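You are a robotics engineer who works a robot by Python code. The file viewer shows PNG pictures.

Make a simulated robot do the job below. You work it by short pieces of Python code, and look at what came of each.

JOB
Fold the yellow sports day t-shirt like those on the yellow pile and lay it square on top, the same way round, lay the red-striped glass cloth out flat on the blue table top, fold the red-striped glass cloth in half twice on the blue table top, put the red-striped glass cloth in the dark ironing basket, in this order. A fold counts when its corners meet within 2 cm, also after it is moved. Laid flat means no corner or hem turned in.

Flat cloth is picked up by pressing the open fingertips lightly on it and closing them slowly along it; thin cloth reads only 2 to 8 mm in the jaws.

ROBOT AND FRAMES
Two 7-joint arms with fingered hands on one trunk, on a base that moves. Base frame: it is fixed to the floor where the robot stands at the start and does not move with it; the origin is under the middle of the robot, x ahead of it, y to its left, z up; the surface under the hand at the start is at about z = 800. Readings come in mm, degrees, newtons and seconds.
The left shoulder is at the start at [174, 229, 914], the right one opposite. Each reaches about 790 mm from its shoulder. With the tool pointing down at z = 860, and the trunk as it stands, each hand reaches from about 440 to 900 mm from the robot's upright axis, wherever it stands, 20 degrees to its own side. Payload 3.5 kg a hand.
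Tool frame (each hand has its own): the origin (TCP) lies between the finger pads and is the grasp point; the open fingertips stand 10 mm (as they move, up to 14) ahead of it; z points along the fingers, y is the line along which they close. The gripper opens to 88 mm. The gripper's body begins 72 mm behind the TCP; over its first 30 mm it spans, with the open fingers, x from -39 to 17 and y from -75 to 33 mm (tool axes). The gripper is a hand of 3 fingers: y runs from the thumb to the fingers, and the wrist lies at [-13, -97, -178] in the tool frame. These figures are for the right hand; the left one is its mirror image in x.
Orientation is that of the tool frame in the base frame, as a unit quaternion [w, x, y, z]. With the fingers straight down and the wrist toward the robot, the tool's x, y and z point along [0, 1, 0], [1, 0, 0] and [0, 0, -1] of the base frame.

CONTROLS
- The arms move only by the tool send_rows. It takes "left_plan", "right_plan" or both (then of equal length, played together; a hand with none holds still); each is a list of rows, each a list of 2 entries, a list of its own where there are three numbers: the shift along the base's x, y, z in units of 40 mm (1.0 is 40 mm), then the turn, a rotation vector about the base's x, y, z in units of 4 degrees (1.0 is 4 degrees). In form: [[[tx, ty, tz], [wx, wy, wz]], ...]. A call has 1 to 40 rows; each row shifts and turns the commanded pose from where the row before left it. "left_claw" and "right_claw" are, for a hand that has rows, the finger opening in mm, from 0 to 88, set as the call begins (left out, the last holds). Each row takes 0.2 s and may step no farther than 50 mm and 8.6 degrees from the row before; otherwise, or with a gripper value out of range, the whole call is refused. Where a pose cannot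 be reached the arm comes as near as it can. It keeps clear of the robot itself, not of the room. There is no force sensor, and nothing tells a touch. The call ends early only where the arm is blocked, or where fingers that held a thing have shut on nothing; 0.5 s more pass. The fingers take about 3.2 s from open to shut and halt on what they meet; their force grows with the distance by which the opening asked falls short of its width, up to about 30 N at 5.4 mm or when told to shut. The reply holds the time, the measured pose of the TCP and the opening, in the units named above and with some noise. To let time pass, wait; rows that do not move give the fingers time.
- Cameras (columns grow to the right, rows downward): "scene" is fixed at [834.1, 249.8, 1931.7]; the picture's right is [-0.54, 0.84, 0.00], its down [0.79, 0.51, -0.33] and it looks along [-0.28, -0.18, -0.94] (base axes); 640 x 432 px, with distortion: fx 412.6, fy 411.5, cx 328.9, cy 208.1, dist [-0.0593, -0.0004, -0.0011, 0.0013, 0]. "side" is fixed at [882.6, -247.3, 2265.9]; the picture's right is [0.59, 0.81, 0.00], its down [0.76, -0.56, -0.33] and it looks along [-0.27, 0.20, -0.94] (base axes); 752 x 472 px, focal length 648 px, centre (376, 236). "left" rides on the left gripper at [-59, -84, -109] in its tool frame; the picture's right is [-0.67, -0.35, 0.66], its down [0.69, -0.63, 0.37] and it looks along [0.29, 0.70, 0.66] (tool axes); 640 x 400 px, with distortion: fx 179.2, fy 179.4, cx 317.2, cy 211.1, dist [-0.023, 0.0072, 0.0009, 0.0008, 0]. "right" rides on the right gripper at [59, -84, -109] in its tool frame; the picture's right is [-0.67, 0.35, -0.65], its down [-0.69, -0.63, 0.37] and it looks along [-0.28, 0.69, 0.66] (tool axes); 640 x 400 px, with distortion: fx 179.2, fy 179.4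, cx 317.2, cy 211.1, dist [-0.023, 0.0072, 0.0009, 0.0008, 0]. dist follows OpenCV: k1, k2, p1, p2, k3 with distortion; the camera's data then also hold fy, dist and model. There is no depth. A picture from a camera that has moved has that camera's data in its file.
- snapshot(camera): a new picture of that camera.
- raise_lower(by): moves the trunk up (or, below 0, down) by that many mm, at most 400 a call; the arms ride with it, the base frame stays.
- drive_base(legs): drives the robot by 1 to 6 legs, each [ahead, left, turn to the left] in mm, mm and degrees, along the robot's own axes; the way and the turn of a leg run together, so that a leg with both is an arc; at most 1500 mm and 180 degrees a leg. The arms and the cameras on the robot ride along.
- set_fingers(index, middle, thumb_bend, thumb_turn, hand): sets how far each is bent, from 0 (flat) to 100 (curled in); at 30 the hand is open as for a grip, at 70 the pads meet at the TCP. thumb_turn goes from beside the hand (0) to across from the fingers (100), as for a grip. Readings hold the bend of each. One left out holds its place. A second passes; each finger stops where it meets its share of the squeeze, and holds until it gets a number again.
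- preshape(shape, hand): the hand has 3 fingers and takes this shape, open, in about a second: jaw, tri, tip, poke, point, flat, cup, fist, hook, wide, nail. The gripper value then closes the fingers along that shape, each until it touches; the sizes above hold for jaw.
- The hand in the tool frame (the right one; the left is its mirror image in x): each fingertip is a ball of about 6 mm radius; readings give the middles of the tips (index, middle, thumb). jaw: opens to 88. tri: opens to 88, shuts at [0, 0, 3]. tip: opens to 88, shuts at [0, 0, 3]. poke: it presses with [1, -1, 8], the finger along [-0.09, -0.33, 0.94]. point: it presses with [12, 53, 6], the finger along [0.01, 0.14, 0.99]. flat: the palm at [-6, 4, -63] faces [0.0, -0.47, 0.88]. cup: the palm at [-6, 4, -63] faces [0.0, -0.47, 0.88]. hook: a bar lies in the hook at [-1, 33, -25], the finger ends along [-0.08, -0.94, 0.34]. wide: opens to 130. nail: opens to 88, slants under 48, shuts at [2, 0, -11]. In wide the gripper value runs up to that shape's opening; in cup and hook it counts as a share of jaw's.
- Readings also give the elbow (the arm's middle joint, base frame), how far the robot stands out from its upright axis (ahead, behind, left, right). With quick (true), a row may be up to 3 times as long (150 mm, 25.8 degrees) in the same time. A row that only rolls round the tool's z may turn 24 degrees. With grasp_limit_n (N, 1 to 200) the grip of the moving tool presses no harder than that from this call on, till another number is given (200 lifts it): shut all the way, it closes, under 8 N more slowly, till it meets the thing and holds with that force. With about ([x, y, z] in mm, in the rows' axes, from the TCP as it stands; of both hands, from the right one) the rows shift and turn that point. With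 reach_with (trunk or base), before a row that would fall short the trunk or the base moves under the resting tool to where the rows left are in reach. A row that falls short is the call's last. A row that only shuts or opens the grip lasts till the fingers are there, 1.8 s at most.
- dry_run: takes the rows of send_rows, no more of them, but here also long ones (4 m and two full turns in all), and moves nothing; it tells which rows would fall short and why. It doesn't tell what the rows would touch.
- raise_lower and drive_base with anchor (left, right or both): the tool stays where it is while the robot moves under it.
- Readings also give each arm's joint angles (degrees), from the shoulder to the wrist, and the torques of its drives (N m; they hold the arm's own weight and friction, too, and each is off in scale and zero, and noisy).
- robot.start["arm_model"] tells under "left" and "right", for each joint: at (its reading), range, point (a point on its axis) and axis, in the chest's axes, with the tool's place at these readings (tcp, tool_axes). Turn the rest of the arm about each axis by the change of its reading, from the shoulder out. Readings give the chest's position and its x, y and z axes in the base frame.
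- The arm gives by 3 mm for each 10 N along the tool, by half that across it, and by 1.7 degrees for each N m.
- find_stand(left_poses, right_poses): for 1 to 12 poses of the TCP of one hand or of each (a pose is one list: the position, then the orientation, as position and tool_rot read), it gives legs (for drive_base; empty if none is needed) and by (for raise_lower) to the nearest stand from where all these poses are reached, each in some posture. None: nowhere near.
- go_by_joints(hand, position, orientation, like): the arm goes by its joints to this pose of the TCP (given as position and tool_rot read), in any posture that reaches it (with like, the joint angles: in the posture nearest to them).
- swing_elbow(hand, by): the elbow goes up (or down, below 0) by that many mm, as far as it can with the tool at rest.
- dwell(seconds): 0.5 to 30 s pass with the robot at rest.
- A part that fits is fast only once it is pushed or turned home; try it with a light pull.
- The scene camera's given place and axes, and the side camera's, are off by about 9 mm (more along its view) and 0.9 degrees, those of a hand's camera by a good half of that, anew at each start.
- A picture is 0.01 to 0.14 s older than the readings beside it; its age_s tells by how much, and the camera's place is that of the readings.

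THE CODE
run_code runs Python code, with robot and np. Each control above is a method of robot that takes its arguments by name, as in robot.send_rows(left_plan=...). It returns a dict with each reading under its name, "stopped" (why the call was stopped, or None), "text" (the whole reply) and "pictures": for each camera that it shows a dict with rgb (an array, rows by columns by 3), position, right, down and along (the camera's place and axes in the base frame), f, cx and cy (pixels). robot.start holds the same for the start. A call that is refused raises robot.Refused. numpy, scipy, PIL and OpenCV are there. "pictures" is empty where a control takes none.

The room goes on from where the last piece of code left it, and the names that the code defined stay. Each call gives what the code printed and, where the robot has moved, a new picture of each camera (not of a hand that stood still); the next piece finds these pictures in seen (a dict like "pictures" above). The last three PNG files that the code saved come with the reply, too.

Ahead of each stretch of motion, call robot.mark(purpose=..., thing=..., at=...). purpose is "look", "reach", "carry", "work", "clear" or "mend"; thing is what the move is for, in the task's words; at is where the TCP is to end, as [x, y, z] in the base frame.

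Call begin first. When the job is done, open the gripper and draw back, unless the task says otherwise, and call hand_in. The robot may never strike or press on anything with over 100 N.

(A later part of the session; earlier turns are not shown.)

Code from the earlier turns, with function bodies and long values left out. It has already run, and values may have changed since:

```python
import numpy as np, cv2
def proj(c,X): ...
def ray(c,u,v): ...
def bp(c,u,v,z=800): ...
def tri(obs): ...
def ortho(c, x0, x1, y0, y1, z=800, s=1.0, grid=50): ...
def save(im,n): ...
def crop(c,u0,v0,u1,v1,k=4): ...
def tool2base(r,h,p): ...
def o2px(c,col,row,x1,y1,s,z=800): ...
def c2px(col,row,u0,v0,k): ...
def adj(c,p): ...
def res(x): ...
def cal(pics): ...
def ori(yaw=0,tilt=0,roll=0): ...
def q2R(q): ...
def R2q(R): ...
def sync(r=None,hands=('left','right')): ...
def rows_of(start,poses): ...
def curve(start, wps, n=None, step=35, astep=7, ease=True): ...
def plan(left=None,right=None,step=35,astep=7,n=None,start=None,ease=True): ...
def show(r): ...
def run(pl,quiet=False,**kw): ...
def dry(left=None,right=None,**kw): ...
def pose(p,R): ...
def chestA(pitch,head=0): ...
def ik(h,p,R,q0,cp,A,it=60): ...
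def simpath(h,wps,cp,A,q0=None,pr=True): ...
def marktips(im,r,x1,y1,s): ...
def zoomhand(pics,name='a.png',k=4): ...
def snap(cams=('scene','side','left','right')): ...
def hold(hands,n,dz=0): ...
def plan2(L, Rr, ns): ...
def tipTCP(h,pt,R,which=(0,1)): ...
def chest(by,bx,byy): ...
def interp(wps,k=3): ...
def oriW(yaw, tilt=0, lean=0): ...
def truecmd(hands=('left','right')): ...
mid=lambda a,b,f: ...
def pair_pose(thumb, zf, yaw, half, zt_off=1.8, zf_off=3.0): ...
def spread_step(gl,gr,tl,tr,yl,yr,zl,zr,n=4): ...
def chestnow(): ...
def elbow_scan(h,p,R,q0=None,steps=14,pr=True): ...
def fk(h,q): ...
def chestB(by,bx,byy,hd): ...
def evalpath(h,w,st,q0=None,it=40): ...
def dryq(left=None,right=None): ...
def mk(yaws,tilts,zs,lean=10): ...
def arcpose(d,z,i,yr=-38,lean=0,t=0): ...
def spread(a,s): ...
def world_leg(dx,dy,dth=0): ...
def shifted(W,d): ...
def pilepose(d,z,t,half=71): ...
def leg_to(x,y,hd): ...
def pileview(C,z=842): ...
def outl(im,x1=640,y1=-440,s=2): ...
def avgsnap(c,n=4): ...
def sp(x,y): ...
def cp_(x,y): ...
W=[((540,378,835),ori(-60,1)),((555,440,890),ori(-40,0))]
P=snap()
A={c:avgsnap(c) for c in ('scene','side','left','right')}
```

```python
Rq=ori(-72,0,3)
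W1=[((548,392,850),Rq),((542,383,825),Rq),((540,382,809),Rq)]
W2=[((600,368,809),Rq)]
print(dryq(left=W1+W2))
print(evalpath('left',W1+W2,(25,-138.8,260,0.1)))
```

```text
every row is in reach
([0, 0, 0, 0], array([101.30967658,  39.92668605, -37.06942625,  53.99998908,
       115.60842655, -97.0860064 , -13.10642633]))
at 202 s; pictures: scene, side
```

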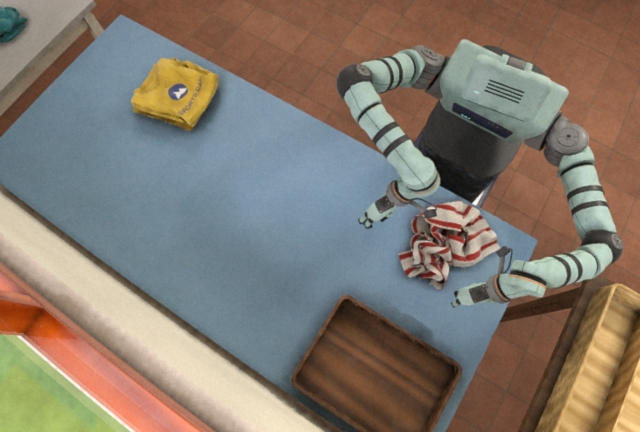

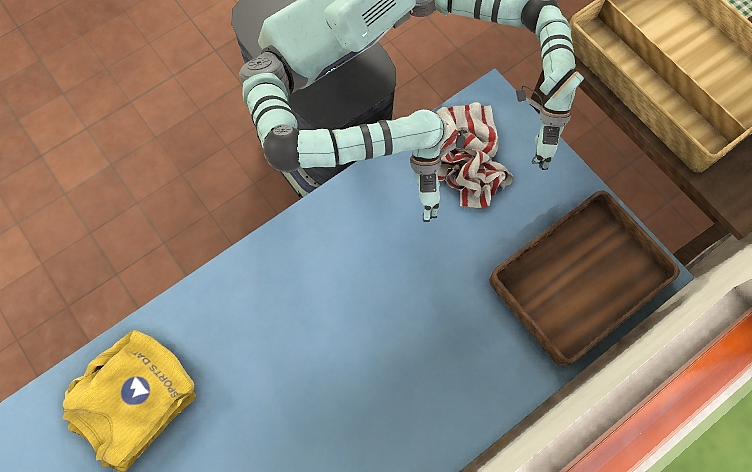

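```python
robot.mark(purpose='mend',thing='red-striped glass cloth',at=[600,368,809])
r=run(plan(left=W1,step=22))
print(r['left_elbow'])
P=snap()
save(crop(P['left'],220,130,460,310,5),'a.png')
save(np.hstack([ortho(P['side'],440,640,300,460,z=806,s=4,grid=20),ortho(P['scene'],440,640,300,460,z=806,s=4,grid=20)]),'b.png')
```

```text
t 204.6 stopped: None base [-138.8, 260.0, 0.1] chest [-31.2, 260.3, 934.2]
  left [539.2, 380.7, 809.8] cmd [540. 382. 809.] gap 0.0 tips [[-4.7, -4.3, 1.0], [6.9, -0.3, 3.4], [1.8, -0.7, 0.3]] J [96.9, 55.0, -46.3, 80.1, 121.7, -87.9, -4.0] T [12.8, 4.15, 4.51, 0.73, 0.22, -0.01, 0.02]
  right [499.5, 160.1, 905.3] cmd [500. 160. 905.] gap 24.1 tips [[4.1, 18.3, 3.0], [-9.0, 17.3, 3.4], [-0.2, -18.6, 2.7]] J [142.7, 52.5, -94.0, 94.2, -135.4, 115.9, -115.7] T [10.55, 1.56, 6.44, -2.67, -0.34, -0.18, 0.03]
[289.0, 641.0, 910.0]
at 205 s; pictures: scene, left, side, a.png, b.png
```

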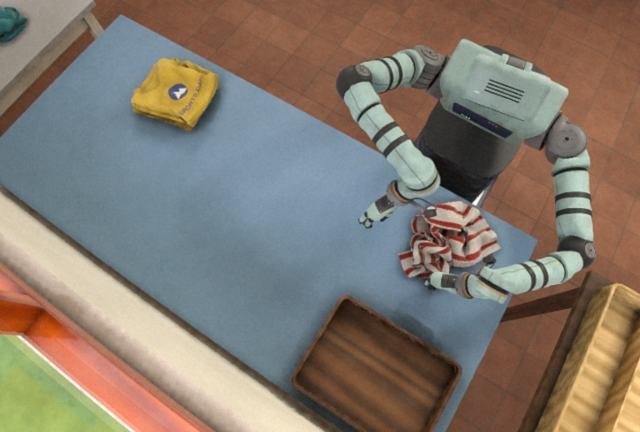

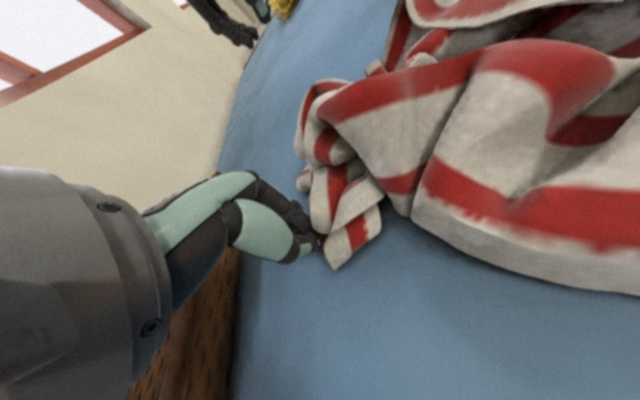

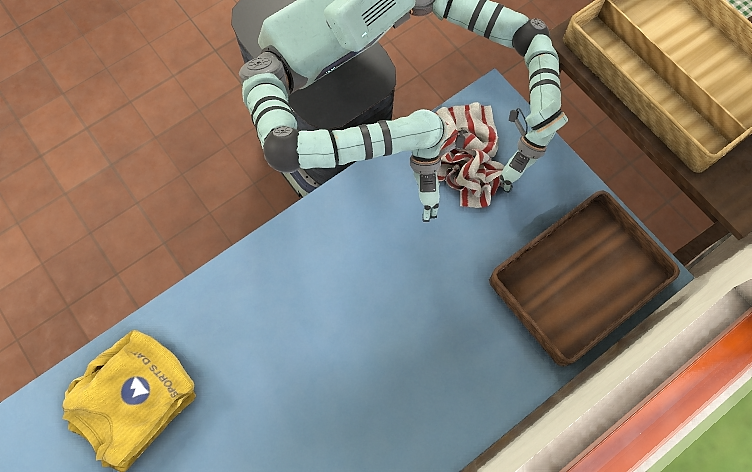

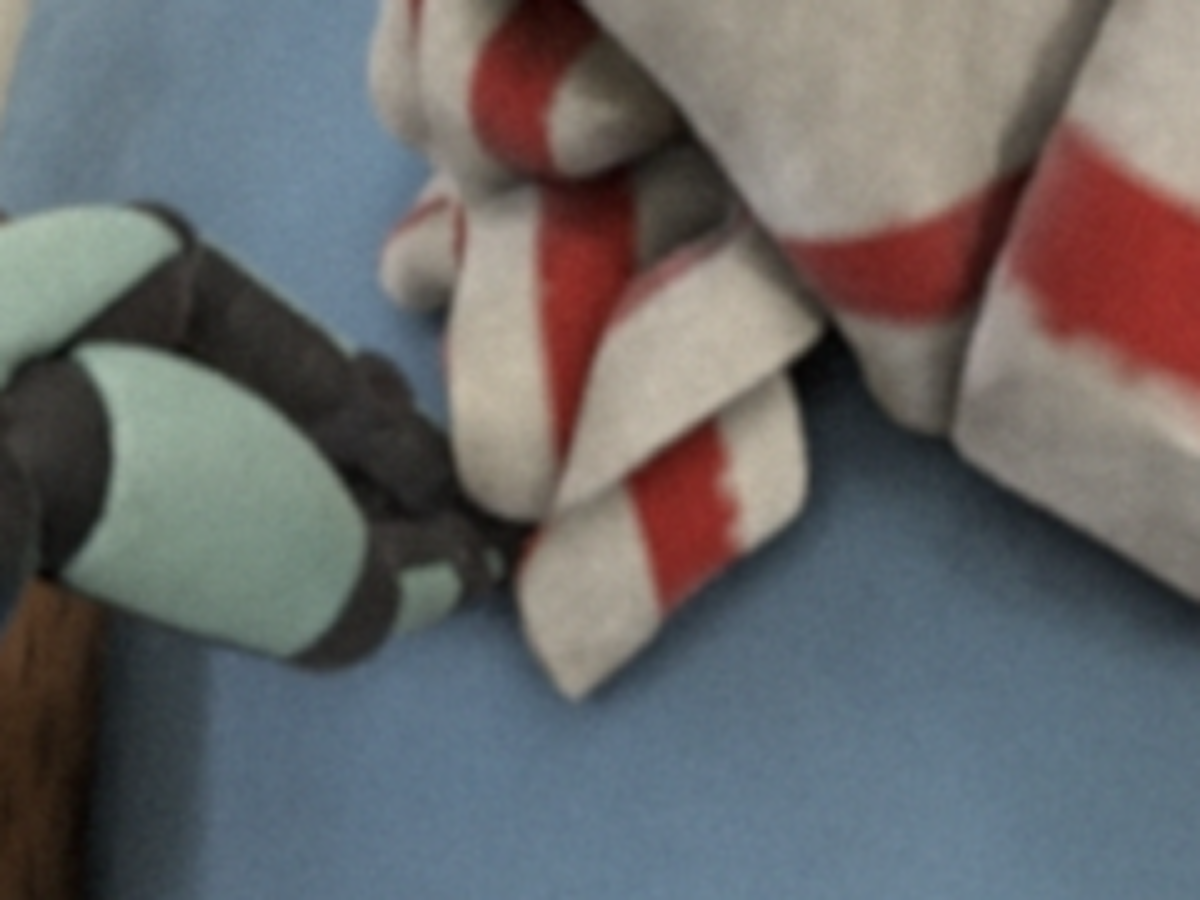

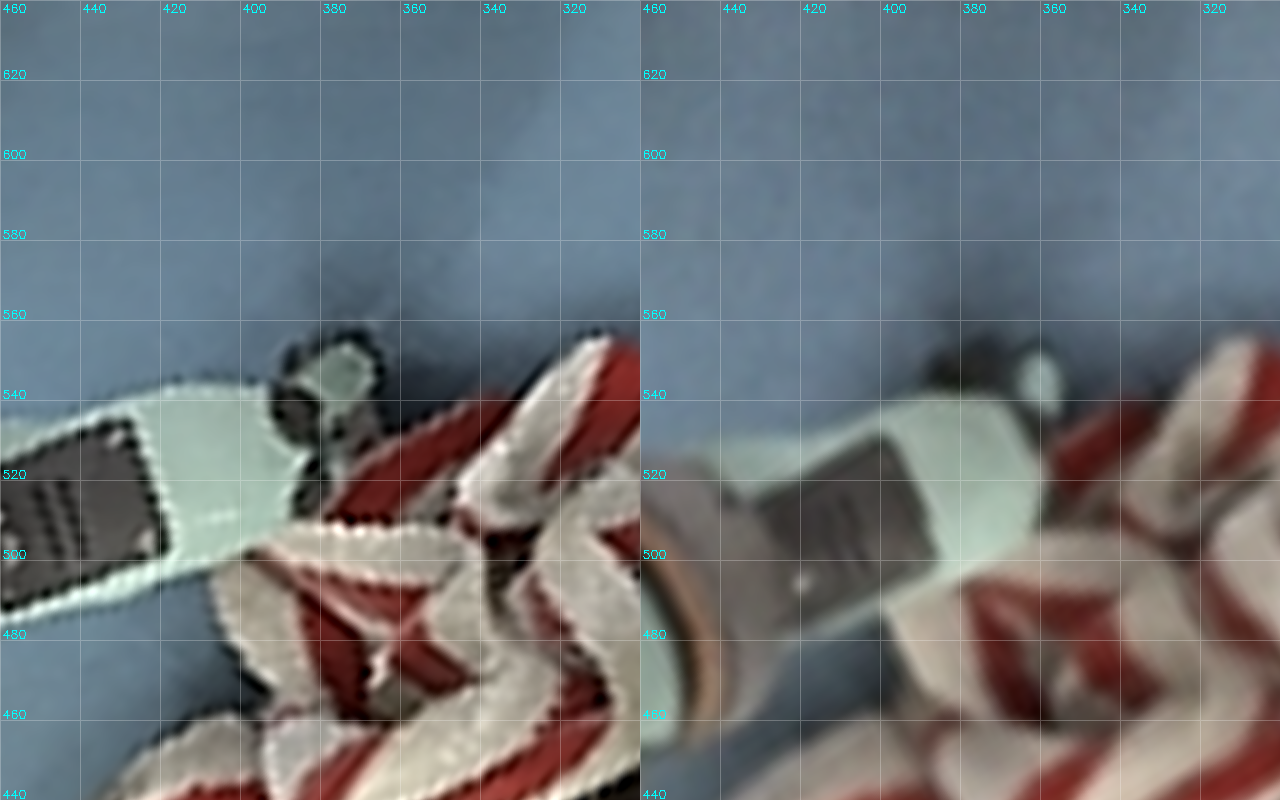

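```python
r=run(plan(left=W2,step=12))
P=snap()
save(crop(P['left'],220,130,460,310,5),'a.png')
save(np.hstack([ortho(P['side'],440,660,280,460,z=806,s=4,grid=20),ortho(P['scene'],440,660,280,460,z=806,s=4,grid=20)]),'b.png')
```

```text
t 206.4 stopped: None base [-138.8, 260.0, 0.1] chest [-31.1, 260.3, 934.1]
  left [599.1, 367.0, 809.3] cmd [600. 368. 809.] gap 0.0 tips [[-6.7, -1.3, 3.5], [10.4, 0.9, 3.0], [2.3, -1.0, -1.1]] J [103.7, 43.3, -46.6, 55.7, 121.5, -91.6, -14.6] T [15.88, 4.27, 3.75, 1.39, -0.08, 0.22, -0.01]
  right [499.6, 160.2, 905.0] cmd [500. 160. 905.] gap 24.1 tips [[4.1, 18.3, 3.0], [-9.0, 17.3, 3.4], [-0.2, -18.6, 2.7]] J [142.7, 52.5, -94.1, 94.2, -135.3, 115.9, -115.7] T [11.16, 2.23, 6.73, -2.37, -0.29, -0.11, 0.02]
at 206 s; pictures: scene, left, side, a.png, b.png
```

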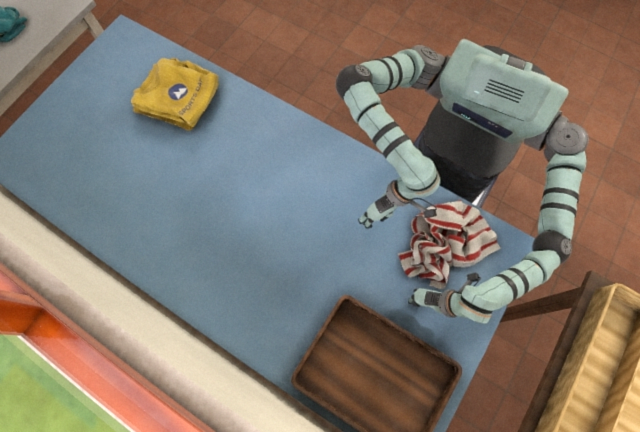

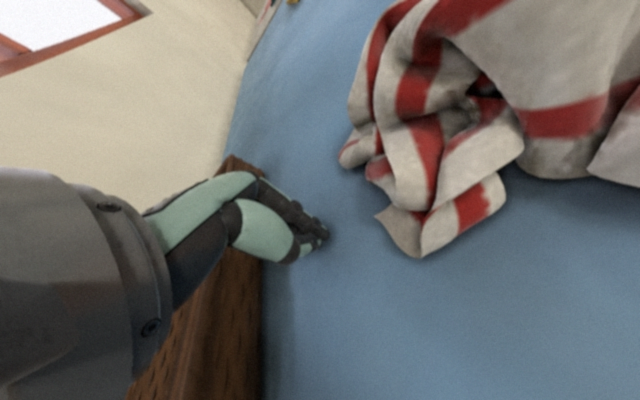

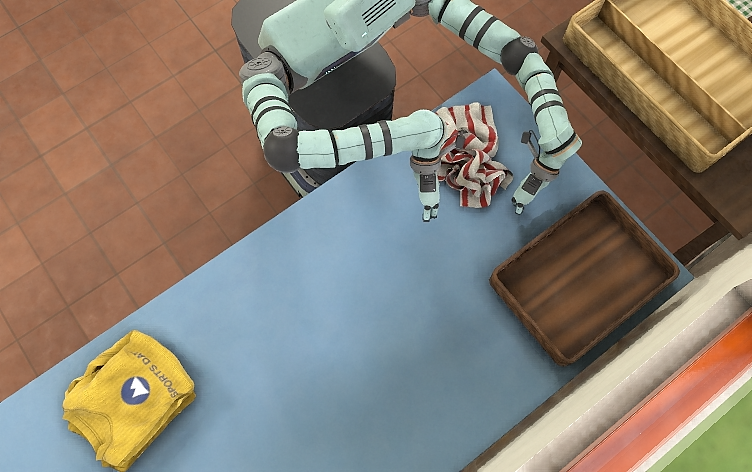

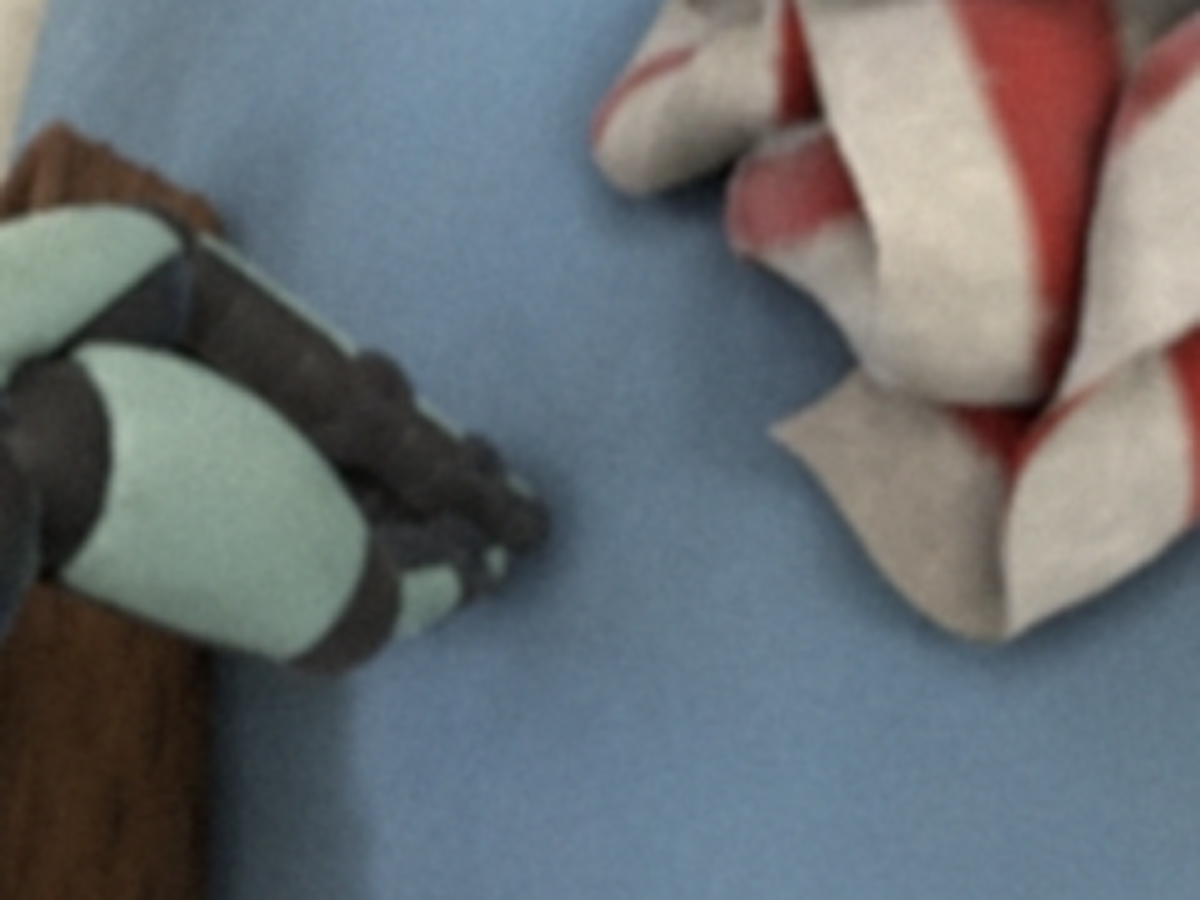

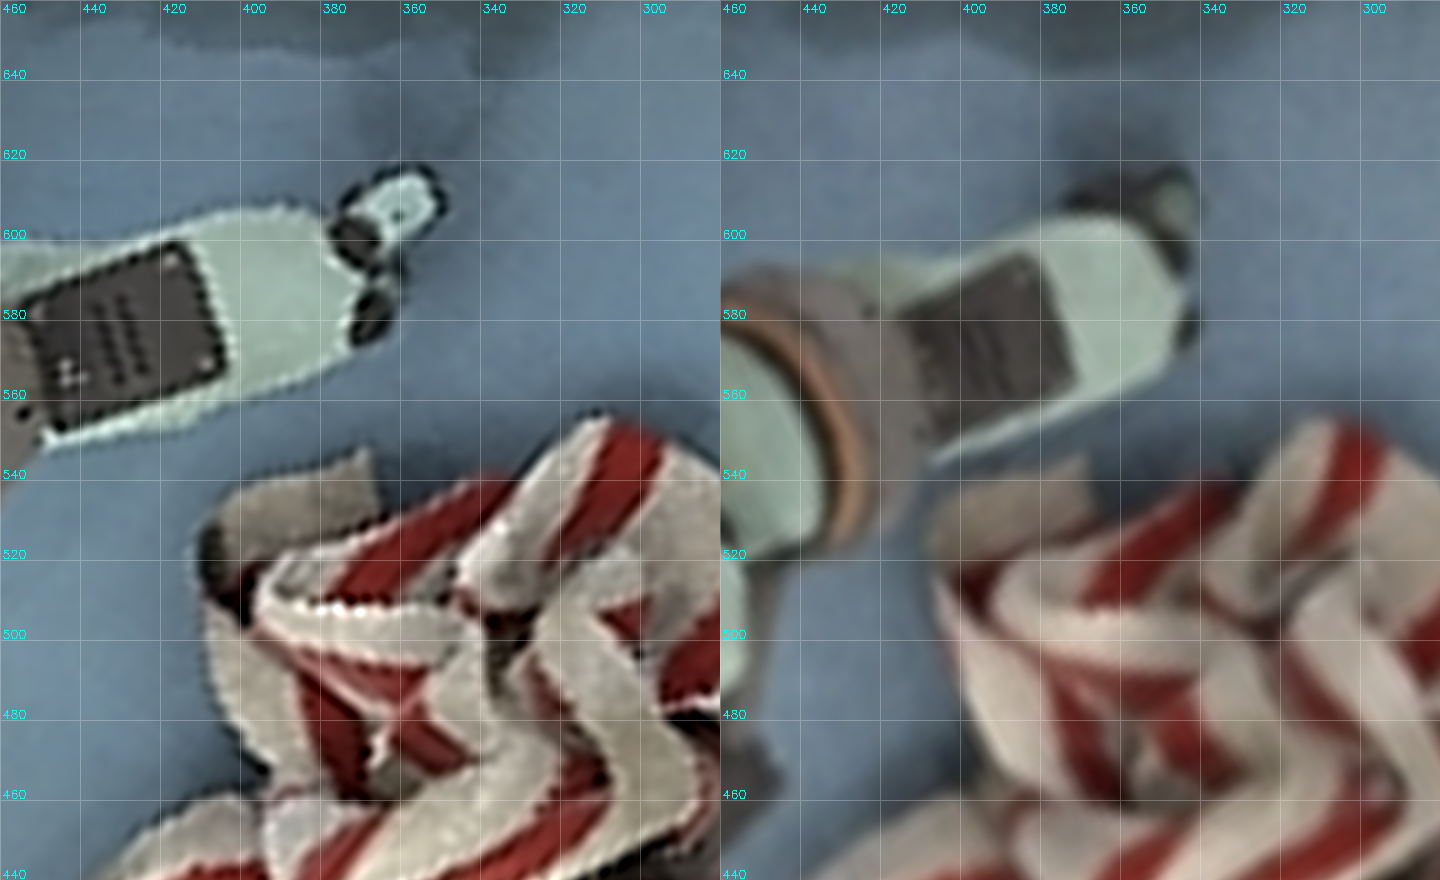

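```python
A2={c:avgsnap(c) for c in ('scene','side','left','right')}
def o2px(c,x,y,z): return proj(c,np.array([x,y,z],float))
L=A2['left']
def lp(X,Y): return (L,220+(X+.5)/5-.5,130+(Y+.5)/5-.5)
def op(c,x,y,z=806):
    u=o2px(A2[c],x,y,z); return (A2[c],u[0],u[1])
print('corner',tri([lp(770,432),op('side',547.5,369),op('scene',546,369.5)]))
print('crease tip',tri([lp(1005,640),op('side',527,411),op('scene',526,408)]))
print('pleat tip',tri([lp(980,402),op('side',514,395),op('scene',514,391)]))
print('loop',tri([lp(745,205),op('side',541,334),op('scene',540,332)]))
print('loop B',tri([lp(620,170),op('side',555,308),op('scene',555,309)]))
save(crop(L,300,20,560,280,4),'a.png')
save(ortho(A2['left'],440,590,280,460,z=806,s=6,grid=20),'b.png')
```

```text
corner (array([547.40919885, 369.14830892, 807.27776643]), [0.8002753761710559, 0.7101027504299768, 1.0667089255038238])
crease tip (array([529.84305517, 406.28703987, 817.67877689]), [0.8591133326451986, 0.5339435291304031, 0.6457044701068558])
pleat tip (array([520.08990409, 387.39292988, 826.21747059]), [1.4617337189273667, 1.6734018143318643, 1.0425101723864654])
loop (array([540.14571745, 332.67881656, 806.76257888]), [1.1231194052555764, 1.4386097413629007, 0.7361931990633163])
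loop B (array([555.57369662, 308.50194009, 806.7123928 ]), [0.8648972825116806, 0.859126193122791, 0.5948200919813217])
at 206 s; pictures: a.png, b.png
```

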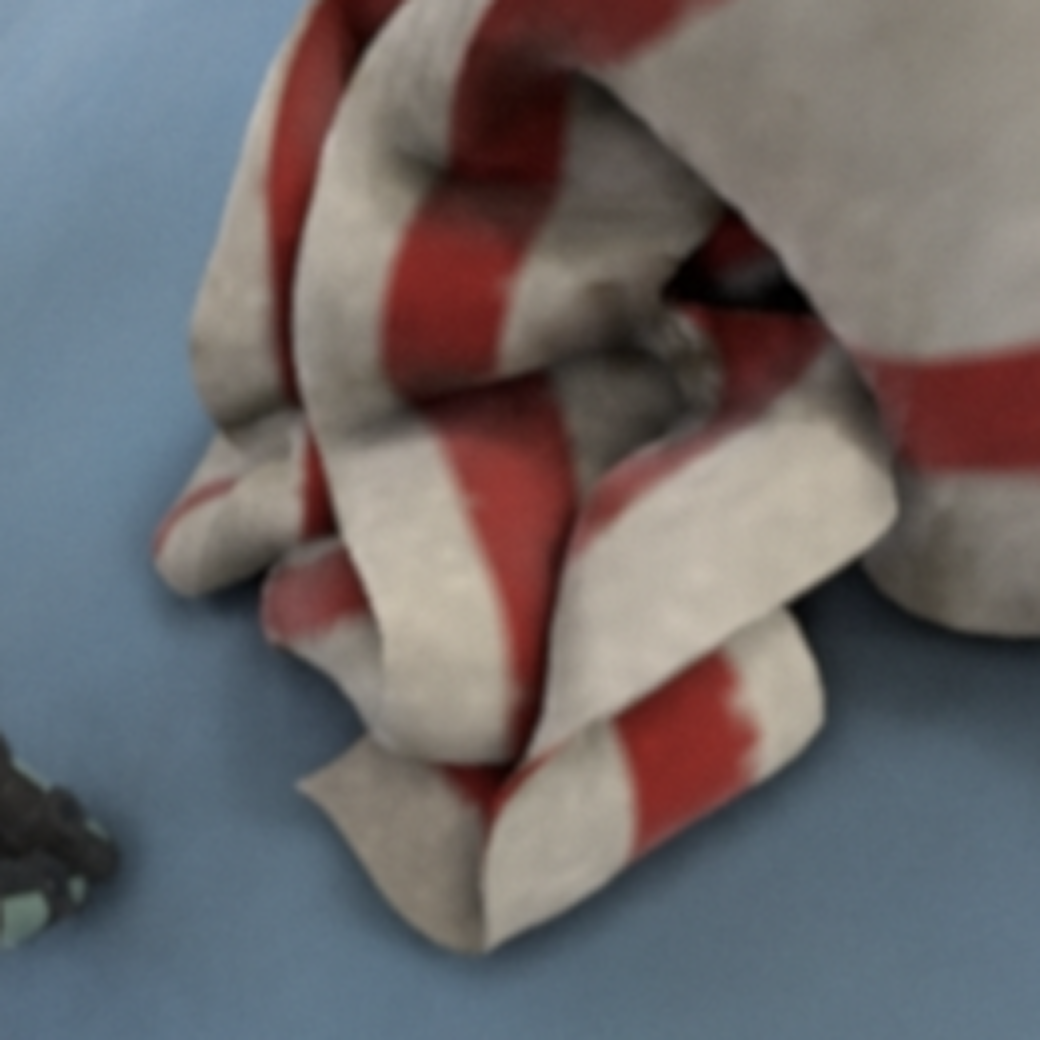

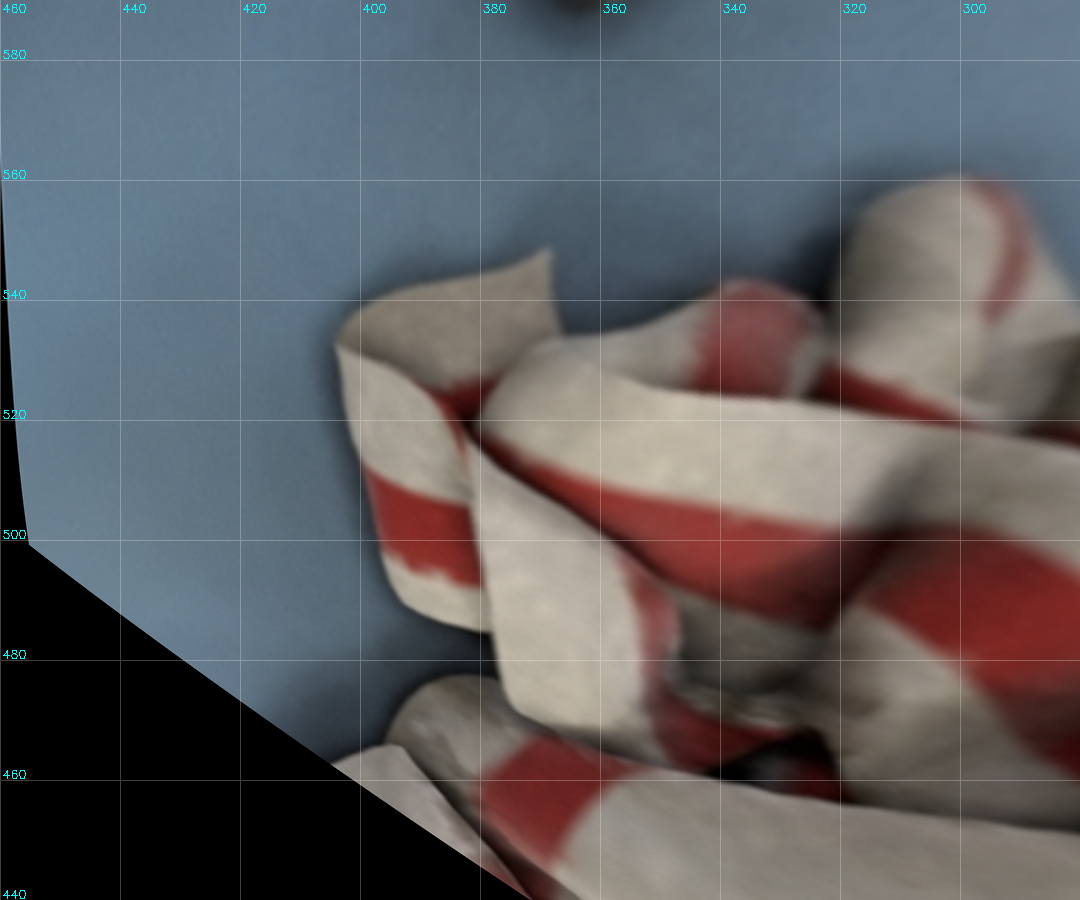

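```python
save(np.hstack([ortho(A2[c],460,580,230,330,z=803,s=5,grid=20) for c in ('side','scene','right')]),'a.png')
save(crop(A2['right'],40,170,220,320,6),'b.png')
```

```text
at 206 s; pictures: a.png, b.png
```

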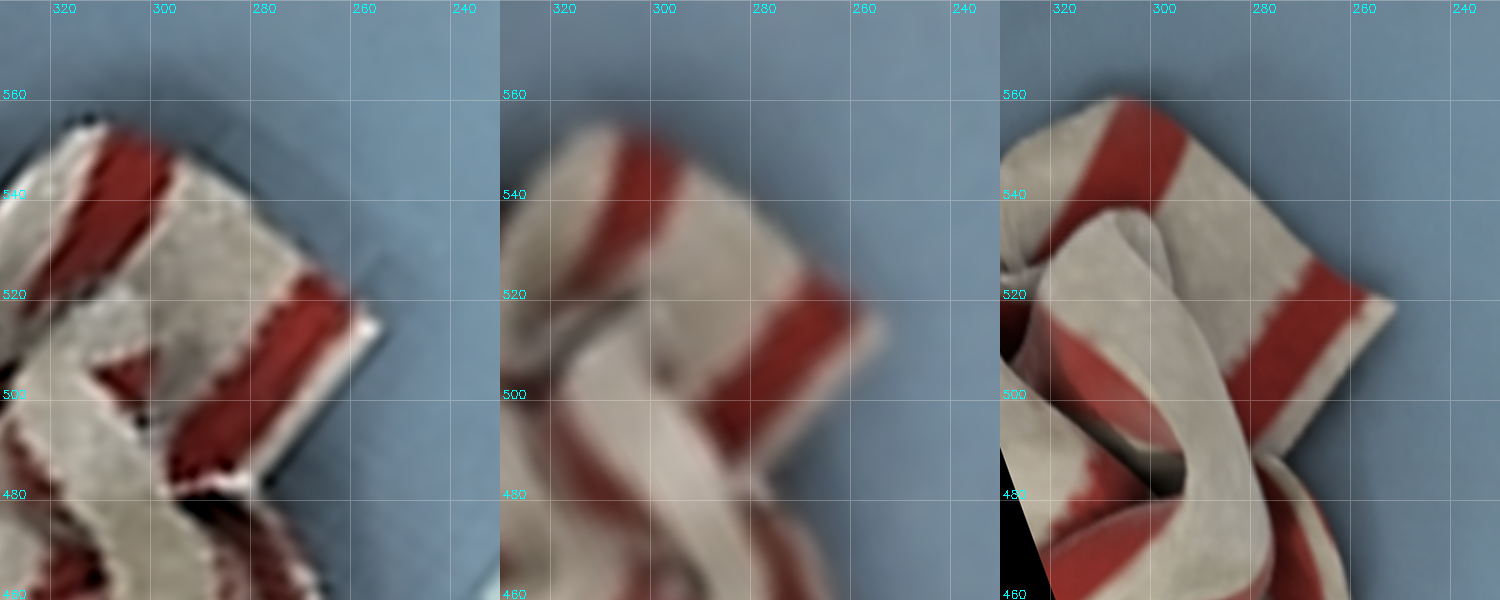

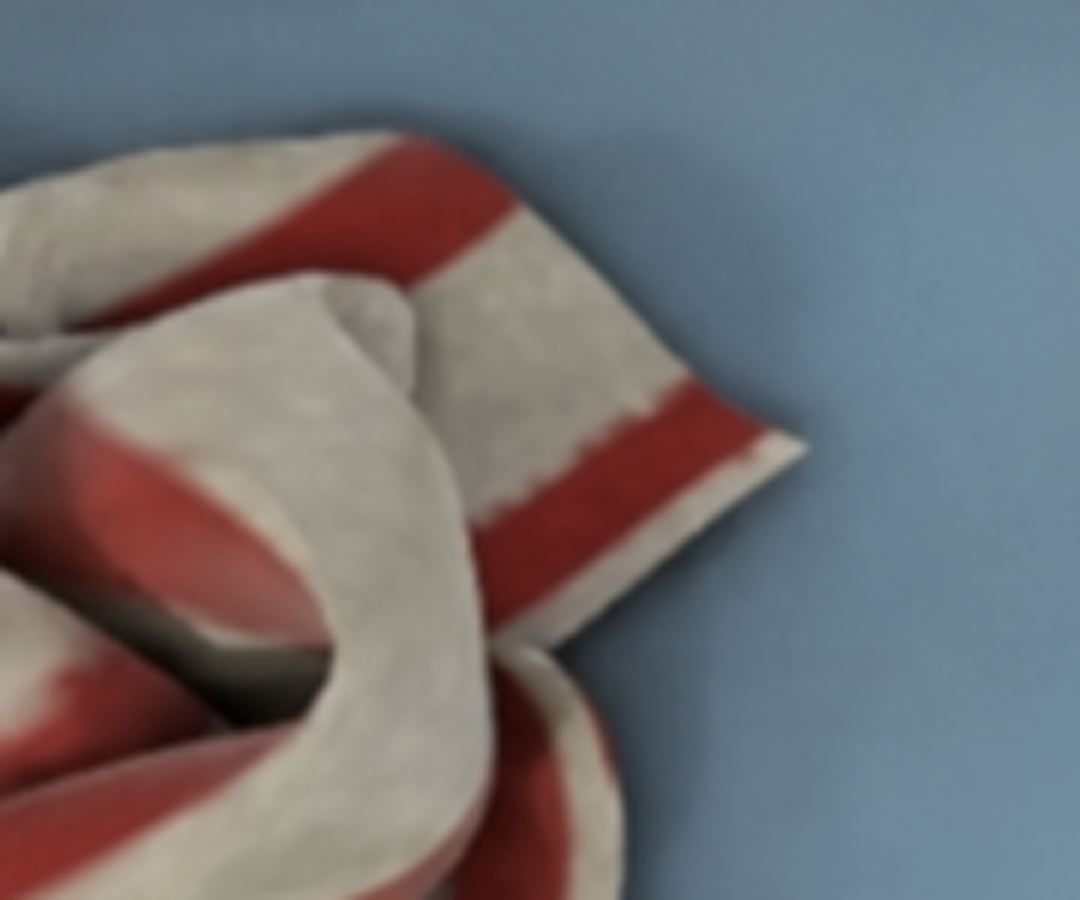

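```python
RB=ori(28,0)
WR=[((515,265,880),ori(15,0)),((521,286,848),RB)]
WL=[((595,385,850),ori(-66,0)),((570,450,890),ori(-45,0))]
print(dryq(left=WL,right=WR+[((520.3,287.6,808.3),RB)]))
print(evalpath('right',WR+[((520.3,287.6,808.3),RB)],(25,-138.8,260,0.1)))
```

```text
Traceback (most recent call last):
  File "code92", line 4, in <module>
    print(dryq(left=WL,right=WR+[((520.3,287.6,808.3),RB)]))
          ~~~~^^^^^^^^^^^^^^^^^^^^^^^^^^^^^^^^^^^^^^^^^^^^^
  File "code52", line 6, in dryq
    t=robot.dry_run(**a)['text']
      ~~~~~~~~~~~~~^^^^^
Refused: give rows for one hand, or as many for the one as for the other
at 206 s; pictures: none, as the robot has not moved
```

```python
print(dryq(left=WL+[WL[-1]],right=WR+[((520.3,287.6,808.3),RB)]))
print(evalpath('right',WR+[((520.3,287.6,808.3),RB)],(25,-138.8,260,0.1)))
print([ (j['range']) for j in robot.start['arm_model']['right']['joints']] if 'joints' in robot.start['arm_model']['right'] else robot.start['arm_model']['right'])
```

```text
every row is in reach
([0, 0, 0], array([ 132.26808103,   44.13248081,  -95.76960898,   88.42211551,
       -114.99909748,   60.90783786, -143.23880876]))
{'at': [157.83, 78.91, -67.77, 112.43, -125.57, 133.57, -159.71], 'range': [[-66.0, 170.0], [-23.0, 147.0], [-147.0, 147.0], [2.0, 144.0], [-164.0, 164.0], [-164.0, 164.0], [-172.0, 172.0]], 'point': [[35.2, -173.3, -0.5], [42.5, -229.4, 36.2], [58.4, -293.7, 97.6], [94.0, -424.0, 262.0], [88.1, -352.7, 326.0], [66.8, -177.0, 406.3], [117.2, -177.1, 384.3]], 'axis': [[-0.0013, -0.9554, 0.2953], [0.9279, -0.1113, -0.3559], [0.1754, -0.7119, 0.68], [-0.9834, -0.1594, 0.0869], [-0.11, 0.9039, 0.4134], [0.3386, 0.812, -0.4754], [0.9165, -0.0004, -0.4001]], 'slides': [False, False, False, False, False, False, False], 'tcp':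 [238.5, -164.4, 299.0], 'tool_axes': [[0.0004, 1.0, -0.0001], [0.8711, -0.0003, 0.4911], [0.4911, -0.0003, -0.8711]]}
at 206 s; pictures: scene, side
```

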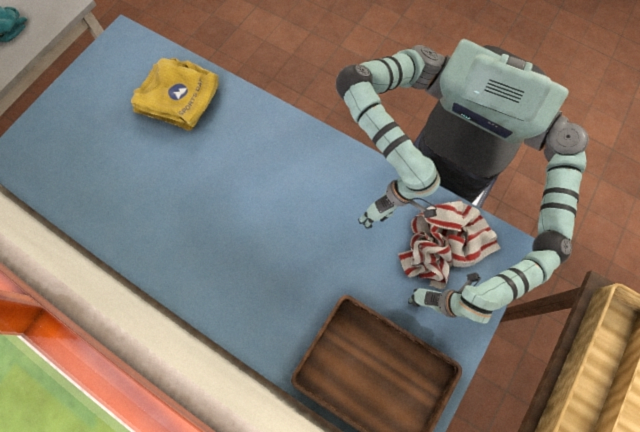

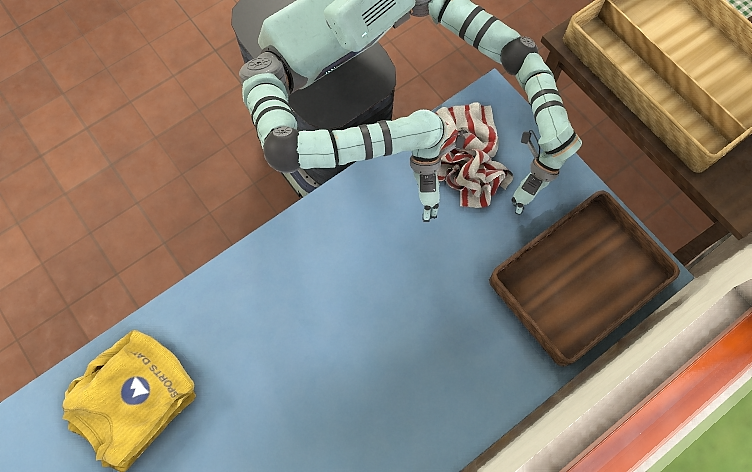

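```python
robot.mark(purpose='reach',thing='red-striped glass cloth',at=[520,288,808])
r=run(plan(left=WL,right=WR,step=25),left_claw=40,right_claw=32)
P=snap()
c=P['right']
im=ortho(c,460,590,220,340,z=803,s=7,grid=20)
def dot(im,x,y,x1,y1,s,col=(0,255,0),rad=6): cv2.circle(im,(int((y1-y)*s),int((x1-x)*s)),int(rad*s),col,1)
T=np.array([520.3,287.6,808.3])+RB.apply(np.array(r['right_fingertips']))
print(T)
for t in T: dot(im,t[0],t[1],590,340,7)
save(im,'a.png')
save(crop(c,180,130,420,330,5),'b.png')
```

```text
t 209.0 stopped: None base [-138.8, 260.0, 0.1] chest [-30.9, 260.8, 934.5]
  left [569.9, 449.7, 889.6] cmd [570. 450. 890.] gap 39.6 tips [[-5.2, 25.7, 3.6], [8.7, 25.8, 4.1], [-0.5, -26.5, 2.9]] J [105.7, 62.7, -48.4, 75.7, 119.4, -90.9, 19.1] T [14.88, 4.29, 5.36, 0.16, 0.17, 0.21, -0.01]
  right [520.7, 286.7, 847.9] cmd [521. 286. 848.] gap 29.6 tips [[4.9, 22.0, 3.8], [-9.6, 22.2, 3.2], [0.0, -23.5, 3.0]] J [125.5, 45.1, -79.1, 88.1, -124.0, 76.5, -152.9] T [11.81, 3.21, 7.7, -0.83, -0.26, -0.3, 0.07]
[[537.42443639 302.25481759 804.5       ]
 [544.40836356 289.5459718  805.1       ]
 [499.55073157 276.56741827 805.3       ]]
at 209 s; pictures: scene, right, left, side, a.png, b.png
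```

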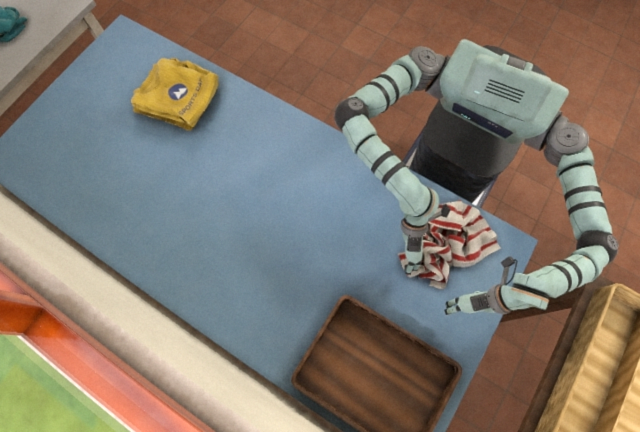

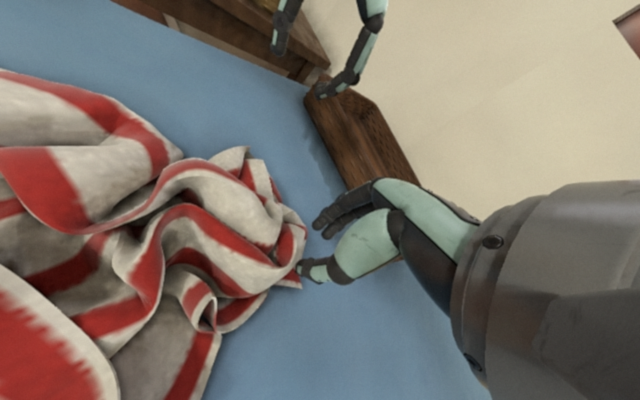

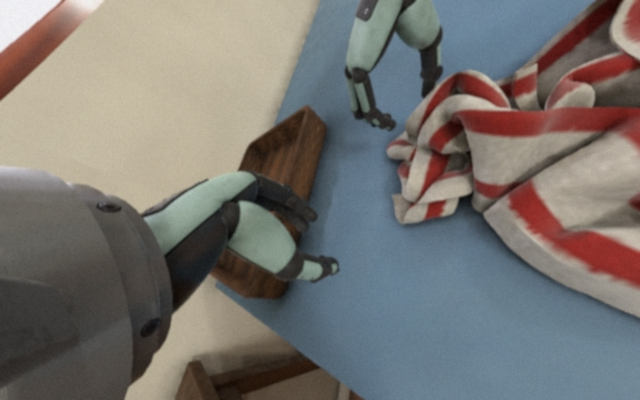

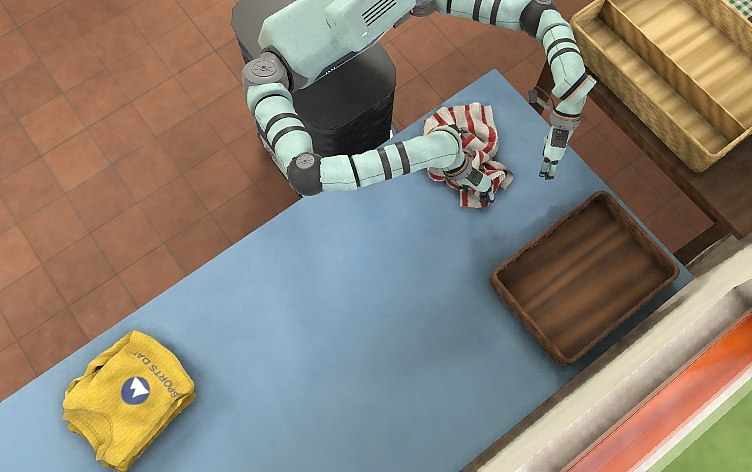

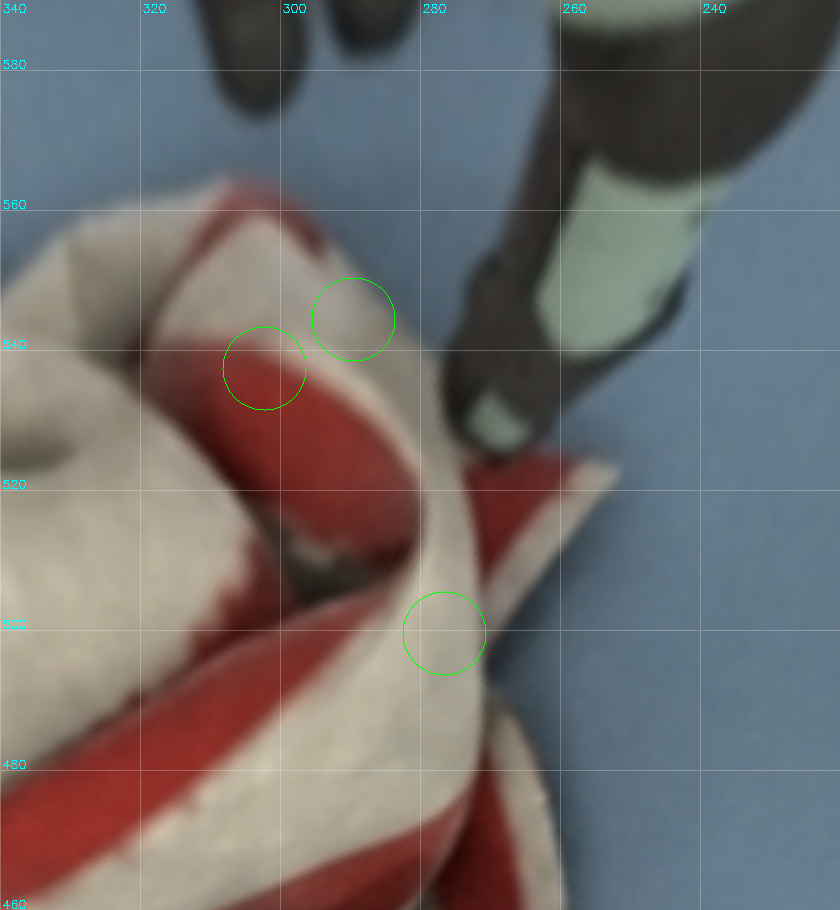

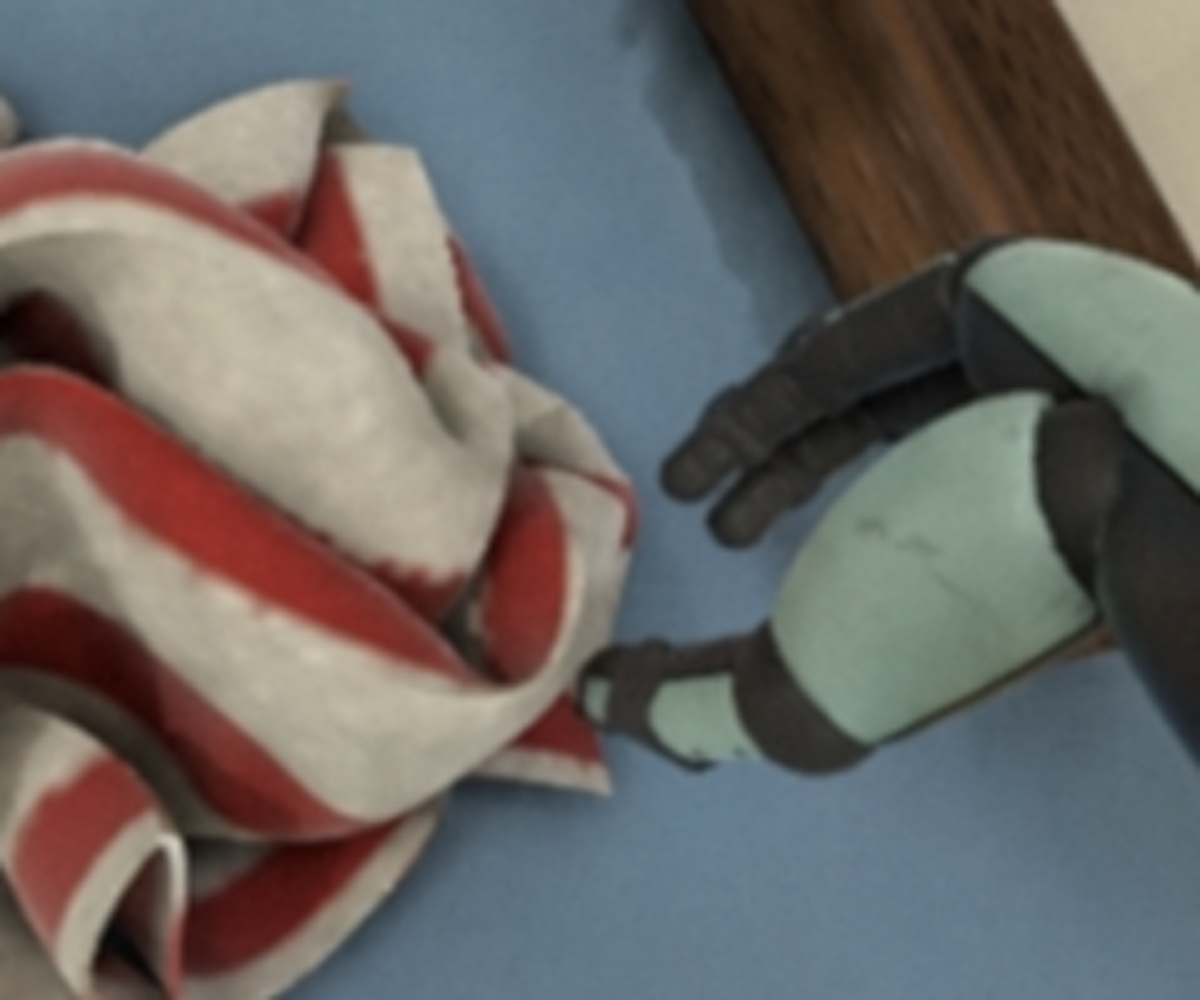

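```python
WR=[((527,274,836),RB),((525,278,821),RB),((521.5,285.5,815),RB),((521,286.5,808.3),RB)]
r=run(plan(right=WR,step=9))
P=snap()
save(crop(P['right'],220,150,420,310,6),'a.png')
save(crop(P['left'],320,0,520,160,6),'b.png')
```

```text
t 210.8 stopped: None base [-138.8, 260.0, 0.1] chest [-31.7, 260.7, 934.7]
  left [569.4, 449.3, 889.6] cmd [570. 450. 890.] gap 39.6 tips [[-5.2, 25.7, 3.6], [8.7, 25.8, 4.1], [-0.5, -26.5, 2.9]] J [105.6, 62.6, -48.4, 75.6, 119.4, -90.9, 19.0] T [14.3, 4.55, 5.41, 0.63, 0.09, 0.36, 0.06]
  right [520.7, 287.0, 810.5] cmd [521.  286.5 808.3] gap 30.0 tips [[4.9, 22.0, 3.8], [-9.6, 22.2, 3.2], [0.0, -23.5, 3.0]] J [121.8, 44.5, -80.5, 89.7, -127.4, 73.2, -148.9] T [9.94, 1.94, 5.17, -0.54, 0.22, 0.2, -0.08]
at 211 s; pictures: scene, right, side, a.png, b.png
```

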